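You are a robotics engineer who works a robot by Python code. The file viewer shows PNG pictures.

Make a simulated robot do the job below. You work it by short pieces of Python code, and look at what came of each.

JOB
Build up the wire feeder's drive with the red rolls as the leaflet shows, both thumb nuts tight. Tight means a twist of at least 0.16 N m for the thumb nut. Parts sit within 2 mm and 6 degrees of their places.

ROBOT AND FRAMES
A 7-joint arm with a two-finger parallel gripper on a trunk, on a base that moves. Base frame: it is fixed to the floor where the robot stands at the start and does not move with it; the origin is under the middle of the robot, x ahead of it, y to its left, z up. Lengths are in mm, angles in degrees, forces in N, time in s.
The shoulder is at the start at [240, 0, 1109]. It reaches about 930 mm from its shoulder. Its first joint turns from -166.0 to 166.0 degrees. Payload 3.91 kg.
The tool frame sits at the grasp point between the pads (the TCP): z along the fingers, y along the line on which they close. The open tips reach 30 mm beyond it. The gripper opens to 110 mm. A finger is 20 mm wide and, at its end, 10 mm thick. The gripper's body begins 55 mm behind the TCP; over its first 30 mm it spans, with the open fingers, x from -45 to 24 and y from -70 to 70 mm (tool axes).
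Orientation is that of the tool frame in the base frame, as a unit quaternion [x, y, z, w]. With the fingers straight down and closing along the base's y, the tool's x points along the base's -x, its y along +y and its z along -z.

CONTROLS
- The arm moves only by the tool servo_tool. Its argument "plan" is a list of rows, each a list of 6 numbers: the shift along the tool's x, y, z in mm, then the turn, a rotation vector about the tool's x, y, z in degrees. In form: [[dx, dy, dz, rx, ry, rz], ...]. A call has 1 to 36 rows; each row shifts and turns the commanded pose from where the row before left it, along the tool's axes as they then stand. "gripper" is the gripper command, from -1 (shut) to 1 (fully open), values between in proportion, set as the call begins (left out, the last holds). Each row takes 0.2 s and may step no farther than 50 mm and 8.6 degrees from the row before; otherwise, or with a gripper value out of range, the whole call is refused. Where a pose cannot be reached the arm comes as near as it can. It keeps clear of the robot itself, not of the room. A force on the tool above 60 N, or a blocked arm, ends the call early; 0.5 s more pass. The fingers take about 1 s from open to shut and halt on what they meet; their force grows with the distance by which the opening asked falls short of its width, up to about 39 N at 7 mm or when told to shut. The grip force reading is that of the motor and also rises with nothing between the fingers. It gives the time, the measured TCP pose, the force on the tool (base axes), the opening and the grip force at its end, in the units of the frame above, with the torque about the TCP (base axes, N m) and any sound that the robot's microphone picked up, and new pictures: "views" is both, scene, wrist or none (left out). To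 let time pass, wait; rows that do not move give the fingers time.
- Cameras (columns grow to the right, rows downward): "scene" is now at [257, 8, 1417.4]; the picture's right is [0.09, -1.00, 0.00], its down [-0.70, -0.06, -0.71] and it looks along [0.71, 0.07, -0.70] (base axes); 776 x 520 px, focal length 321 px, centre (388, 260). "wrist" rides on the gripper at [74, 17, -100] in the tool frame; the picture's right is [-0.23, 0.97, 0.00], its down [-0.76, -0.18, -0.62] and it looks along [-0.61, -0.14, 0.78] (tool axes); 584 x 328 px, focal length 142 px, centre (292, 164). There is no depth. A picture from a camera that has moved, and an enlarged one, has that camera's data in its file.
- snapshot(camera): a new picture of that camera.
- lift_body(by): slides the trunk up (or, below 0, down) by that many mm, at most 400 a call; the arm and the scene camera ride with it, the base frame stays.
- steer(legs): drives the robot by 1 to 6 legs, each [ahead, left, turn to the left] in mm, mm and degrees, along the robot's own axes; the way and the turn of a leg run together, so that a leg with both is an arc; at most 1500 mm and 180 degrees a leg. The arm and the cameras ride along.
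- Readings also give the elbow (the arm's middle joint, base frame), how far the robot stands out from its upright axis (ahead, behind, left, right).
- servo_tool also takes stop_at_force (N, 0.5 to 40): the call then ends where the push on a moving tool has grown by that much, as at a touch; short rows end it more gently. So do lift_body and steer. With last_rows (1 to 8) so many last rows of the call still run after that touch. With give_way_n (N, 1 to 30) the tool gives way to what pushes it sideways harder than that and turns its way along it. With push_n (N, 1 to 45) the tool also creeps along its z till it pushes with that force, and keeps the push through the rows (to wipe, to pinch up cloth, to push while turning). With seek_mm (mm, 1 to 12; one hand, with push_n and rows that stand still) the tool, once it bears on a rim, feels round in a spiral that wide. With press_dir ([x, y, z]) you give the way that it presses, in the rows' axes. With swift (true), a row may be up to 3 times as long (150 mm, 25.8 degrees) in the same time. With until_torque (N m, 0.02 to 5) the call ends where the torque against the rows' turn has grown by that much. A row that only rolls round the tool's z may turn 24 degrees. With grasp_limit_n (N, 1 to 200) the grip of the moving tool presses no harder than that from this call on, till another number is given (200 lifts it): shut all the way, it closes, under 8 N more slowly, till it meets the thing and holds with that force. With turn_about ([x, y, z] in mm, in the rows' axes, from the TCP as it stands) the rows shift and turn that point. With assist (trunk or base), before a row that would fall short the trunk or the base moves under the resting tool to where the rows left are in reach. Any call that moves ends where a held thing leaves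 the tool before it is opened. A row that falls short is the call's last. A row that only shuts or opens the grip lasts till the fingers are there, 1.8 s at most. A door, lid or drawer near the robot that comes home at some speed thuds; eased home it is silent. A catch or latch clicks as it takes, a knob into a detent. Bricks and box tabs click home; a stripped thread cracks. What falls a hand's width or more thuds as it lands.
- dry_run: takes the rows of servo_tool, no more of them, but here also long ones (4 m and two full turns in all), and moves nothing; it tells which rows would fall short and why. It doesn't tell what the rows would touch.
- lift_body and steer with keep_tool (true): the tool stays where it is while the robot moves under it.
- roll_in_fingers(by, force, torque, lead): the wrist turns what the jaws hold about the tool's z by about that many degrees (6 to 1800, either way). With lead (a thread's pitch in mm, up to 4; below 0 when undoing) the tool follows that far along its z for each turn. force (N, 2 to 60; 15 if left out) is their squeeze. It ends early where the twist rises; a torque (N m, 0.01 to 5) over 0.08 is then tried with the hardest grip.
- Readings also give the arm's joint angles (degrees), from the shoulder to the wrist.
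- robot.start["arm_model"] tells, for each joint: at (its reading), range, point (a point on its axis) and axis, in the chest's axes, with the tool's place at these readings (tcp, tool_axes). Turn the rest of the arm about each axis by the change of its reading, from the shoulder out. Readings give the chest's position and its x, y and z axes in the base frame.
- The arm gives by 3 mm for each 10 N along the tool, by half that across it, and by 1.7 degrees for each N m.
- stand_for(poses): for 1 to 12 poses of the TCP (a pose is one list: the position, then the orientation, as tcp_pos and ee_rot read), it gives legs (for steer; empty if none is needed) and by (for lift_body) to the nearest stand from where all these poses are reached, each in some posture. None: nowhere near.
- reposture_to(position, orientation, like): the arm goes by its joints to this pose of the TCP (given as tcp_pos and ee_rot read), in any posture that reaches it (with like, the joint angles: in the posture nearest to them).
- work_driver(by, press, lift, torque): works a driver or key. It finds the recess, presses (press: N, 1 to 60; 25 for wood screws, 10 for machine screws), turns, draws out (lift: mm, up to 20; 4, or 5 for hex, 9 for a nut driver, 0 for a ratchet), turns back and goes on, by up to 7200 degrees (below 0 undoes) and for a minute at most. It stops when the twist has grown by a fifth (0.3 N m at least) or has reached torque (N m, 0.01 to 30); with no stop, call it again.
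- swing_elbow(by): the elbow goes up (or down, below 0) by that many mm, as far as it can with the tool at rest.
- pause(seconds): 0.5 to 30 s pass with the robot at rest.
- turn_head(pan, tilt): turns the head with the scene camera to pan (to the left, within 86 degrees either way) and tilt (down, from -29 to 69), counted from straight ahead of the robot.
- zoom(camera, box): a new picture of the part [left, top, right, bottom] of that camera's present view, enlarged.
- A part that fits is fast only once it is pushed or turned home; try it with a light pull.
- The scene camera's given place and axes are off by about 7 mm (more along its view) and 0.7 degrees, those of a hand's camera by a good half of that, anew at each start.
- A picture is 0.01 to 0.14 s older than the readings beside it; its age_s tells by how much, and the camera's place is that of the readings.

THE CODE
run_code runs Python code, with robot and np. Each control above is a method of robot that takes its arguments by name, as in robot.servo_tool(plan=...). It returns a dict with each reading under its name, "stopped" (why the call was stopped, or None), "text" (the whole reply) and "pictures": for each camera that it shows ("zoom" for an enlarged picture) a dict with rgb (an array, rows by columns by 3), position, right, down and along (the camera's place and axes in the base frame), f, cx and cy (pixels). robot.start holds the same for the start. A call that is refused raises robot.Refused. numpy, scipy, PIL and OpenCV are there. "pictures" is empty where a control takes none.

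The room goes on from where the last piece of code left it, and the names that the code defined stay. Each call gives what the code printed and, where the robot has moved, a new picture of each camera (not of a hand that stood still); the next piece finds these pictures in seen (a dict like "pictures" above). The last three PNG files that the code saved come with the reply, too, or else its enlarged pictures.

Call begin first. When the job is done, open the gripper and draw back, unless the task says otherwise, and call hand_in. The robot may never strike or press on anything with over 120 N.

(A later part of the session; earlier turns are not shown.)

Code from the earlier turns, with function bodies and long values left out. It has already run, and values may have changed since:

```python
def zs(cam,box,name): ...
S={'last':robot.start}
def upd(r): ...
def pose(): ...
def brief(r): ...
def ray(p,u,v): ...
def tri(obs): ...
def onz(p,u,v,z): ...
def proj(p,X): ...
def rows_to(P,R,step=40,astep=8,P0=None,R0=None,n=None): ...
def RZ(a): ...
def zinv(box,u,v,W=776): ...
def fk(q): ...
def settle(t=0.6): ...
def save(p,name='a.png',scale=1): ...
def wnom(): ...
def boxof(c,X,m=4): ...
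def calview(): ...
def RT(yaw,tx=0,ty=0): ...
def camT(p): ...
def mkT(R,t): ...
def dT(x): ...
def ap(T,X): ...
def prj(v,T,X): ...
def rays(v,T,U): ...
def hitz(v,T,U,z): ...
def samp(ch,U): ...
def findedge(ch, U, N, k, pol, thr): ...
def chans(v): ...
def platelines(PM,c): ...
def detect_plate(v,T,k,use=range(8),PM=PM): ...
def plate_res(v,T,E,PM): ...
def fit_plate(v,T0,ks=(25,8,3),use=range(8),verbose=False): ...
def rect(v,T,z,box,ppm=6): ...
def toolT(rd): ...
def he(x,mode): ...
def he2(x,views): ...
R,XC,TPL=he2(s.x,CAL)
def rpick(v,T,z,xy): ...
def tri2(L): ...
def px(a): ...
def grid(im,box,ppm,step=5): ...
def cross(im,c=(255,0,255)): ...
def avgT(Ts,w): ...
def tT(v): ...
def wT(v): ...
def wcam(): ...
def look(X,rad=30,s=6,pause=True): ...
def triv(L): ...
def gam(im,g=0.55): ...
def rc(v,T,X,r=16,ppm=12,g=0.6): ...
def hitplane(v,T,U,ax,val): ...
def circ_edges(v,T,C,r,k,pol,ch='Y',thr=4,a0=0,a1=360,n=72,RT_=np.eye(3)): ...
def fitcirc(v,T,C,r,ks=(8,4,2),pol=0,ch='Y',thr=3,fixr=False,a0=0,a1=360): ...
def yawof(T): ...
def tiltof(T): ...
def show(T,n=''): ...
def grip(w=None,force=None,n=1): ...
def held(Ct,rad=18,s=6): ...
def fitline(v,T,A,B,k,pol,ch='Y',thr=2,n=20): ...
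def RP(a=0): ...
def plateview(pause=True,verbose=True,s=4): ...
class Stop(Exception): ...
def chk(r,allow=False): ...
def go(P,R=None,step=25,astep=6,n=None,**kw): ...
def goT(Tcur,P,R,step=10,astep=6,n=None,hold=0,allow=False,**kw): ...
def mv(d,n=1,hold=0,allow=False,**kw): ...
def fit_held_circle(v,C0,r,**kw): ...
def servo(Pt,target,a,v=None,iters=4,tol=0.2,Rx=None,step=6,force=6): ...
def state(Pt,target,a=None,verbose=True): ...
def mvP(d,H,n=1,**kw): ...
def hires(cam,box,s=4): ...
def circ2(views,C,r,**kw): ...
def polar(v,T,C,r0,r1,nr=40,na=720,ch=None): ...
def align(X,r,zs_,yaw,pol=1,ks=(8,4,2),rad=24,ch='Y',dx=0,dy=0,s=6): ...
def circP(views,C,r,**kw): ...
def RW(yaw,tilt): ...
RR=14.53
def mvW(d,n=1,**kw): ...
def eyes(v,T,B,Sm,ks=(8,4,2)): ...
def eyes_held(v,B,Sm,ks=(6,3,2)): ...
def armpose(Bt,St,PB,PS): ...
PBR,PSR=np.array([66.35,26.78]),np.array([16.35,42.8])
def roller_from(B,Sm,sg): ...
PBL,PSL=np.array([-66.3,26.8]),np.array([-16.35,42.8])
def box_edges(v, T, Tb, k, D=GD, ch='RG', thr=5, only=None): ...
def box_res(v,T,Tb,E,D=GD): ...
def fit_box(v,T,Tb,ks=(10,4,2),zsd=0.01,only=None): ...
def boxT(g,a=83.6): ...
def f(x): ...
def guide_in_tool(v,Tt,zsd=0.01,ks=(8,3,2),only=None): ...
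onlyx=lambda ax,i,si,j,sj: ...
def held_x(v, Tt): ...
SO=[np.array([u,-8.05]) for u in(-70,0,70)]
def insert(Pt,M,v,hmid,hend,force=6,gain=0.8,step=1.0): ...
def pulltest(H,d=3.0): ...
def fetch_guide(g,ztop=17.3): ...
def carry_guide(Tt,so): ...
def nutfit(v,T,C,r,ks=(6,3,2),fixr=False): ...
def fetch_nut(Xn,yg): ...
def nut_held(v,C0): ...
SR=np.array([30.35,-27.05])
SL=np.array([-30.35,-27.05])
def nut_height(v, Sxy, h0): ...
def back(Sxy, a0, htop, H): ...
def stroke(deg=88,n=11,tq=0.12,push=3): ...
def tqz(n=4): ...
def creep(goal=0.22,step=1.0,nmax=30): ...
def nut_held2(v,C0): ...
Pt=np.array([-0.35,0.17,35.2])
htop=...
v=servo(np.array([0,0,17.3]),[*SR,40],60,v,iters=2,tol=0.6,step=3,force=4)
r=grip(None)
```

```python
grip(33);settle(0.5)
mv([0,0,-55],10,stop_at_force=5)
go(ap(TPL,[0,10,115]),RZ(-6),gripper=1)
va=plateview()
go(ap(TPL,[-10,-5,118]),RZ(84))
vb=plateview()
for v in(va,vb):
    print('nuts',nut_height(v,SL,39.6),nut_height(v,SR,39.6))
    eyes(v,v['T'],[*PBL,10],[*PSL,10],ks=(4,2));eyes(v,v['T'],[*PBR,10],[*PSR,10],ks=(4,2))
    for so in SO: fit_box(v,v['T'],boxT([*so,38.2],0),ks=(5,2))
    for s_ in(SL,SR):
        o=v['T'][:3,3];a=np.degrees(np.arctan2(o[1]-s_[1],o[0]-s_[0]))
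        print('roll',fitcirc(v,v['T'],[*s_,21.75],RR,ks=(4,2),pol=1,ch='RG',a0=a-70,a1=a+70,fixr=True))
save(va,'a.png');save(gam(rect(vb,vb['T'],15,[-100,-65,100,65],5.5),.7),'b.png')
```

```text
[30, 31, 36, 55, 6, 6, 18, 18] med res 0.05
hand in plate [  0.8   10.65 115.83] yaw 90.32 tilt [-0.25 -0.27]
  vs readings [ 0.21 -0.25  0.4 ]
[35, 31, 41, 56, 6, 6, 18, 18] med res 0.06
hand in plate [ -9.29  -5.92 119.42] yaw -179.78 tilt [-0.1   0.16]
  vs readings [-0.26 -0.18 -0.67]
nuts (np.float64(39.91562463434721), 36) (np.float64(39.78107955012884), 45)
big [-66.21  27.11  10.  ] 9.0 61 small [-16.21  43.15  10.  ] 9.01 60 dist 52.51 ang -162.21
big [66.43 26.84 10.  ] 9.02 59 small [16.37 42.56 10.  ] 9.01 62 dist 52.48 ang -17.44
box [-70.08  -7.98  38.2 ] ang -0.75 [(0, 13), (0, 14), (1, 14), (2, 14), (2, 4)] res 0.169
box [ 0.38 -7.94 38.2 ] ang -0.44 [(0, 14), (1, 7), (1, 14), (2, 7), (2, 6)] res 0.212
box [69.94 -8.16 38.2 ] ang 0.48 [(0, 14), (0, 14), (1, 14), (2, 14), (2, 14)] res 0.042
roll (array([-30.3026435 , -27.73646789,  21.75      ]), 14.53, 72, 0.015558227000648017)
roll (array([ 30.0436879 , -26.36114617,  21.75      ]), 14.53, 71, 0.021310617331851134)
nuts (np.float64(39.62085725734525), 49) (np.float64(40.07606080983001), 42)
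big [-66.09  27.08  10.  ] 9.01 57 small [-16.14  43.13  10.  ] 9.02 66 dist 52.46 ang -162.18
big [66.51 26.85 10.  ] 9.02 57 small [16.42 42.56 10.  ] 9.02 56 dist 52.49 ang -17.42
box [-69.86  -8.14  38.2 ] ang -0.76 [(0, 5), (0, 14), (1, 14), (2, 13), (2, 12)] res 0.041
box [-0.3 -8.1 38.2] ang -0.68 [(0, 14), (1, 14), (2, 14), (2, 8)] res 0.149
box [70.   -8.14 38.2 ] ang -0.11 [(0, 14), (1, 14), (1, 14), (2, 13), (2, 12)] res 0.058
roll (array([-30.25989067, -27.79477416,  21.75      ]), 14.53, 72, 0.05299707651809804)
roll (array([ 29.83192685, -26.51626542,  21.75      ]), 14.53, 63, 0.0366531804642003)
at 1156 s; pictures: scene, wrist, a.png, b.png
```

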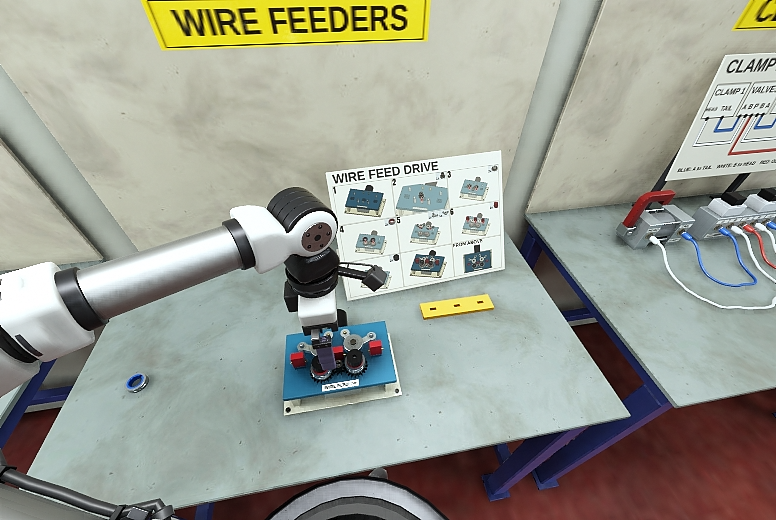

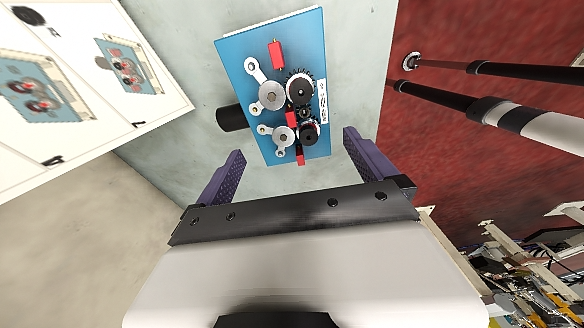

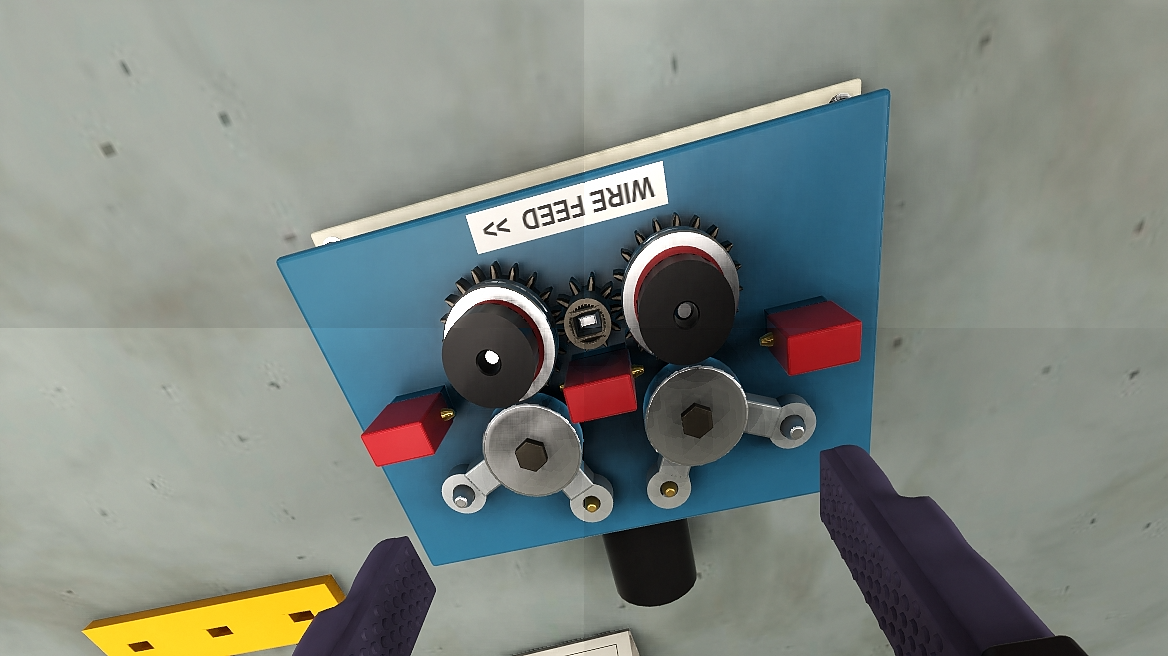

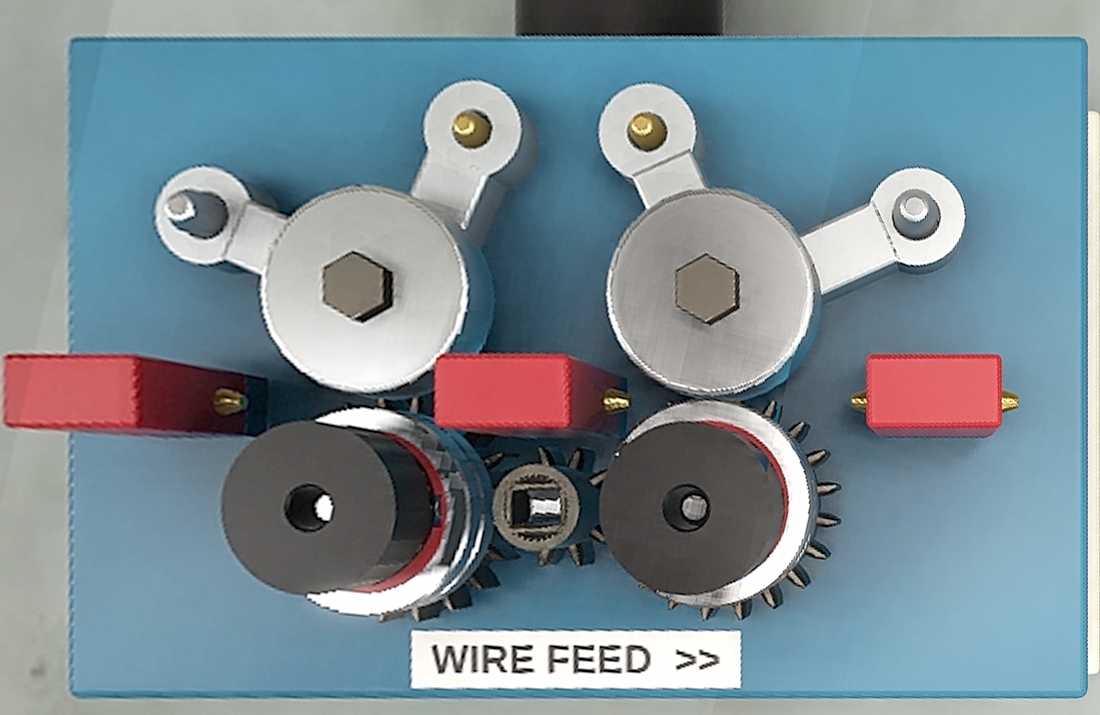

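```python
go([740,-100,1060],RZ(20))
go([700,-330,1080],RZ(-7))
r=go([400,-560,1090],RZ(-35));brief(r)
p=zs('scene',[110,230,520,440],'a.png')
p=zs('scene',[275,305,410,420],'b.png')
```

```text
{'stopped': None, 'time_s': 1164.7, 'tcp_pos': [400.6, -558.0, 1092.6], 'ee_rot': [0.301, 0.954, -0.002, 0.0], 'contact_force': [0.2, -0.6, 0.1], 'ft_torque': [0.0, 0.01, 0.03], 'width': 109.7, 'grasp_force': 0.0, 'joint angles': [38.8, 111.6, 83.0, 89.5, 68.4, 96.4, 77.0]}
at 1165 s; pictures: scene, wrist, a.png, b.png
```

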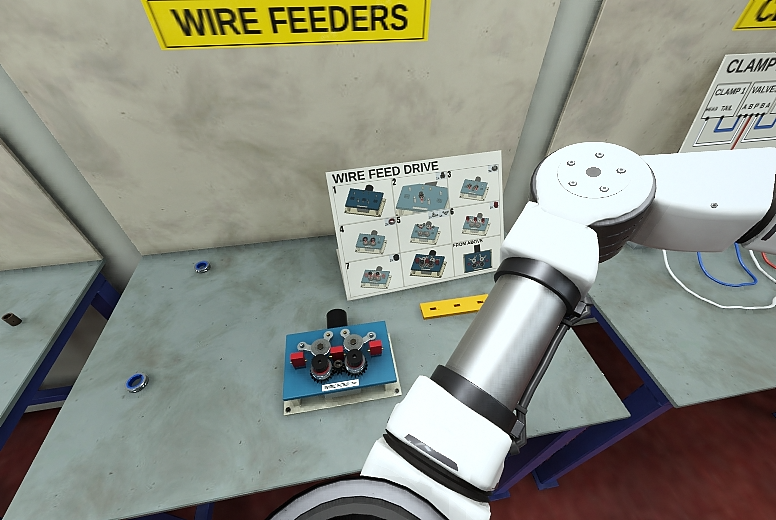

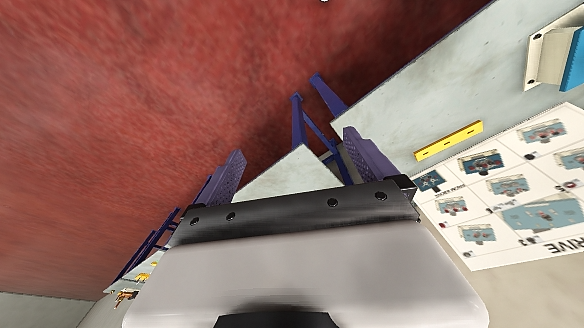

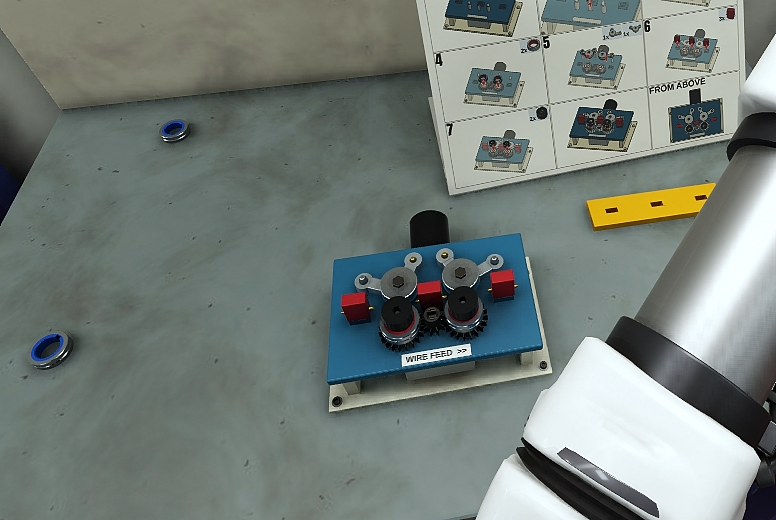

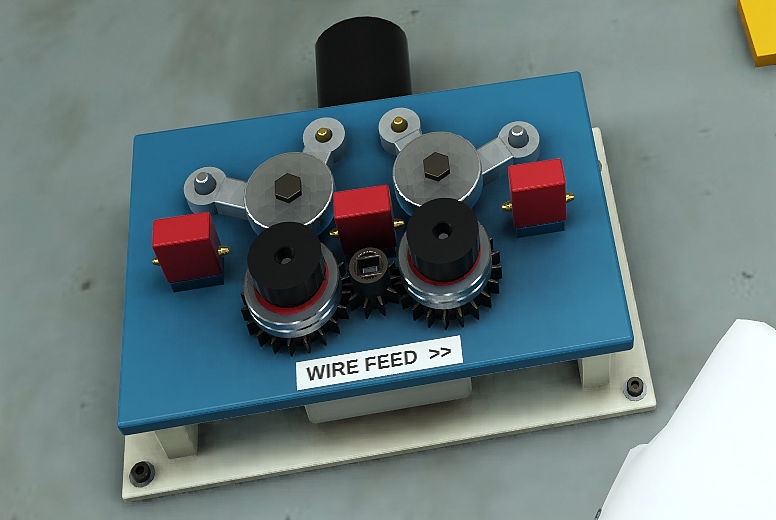

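Request:
hand_in()

```text
Handed in.
```

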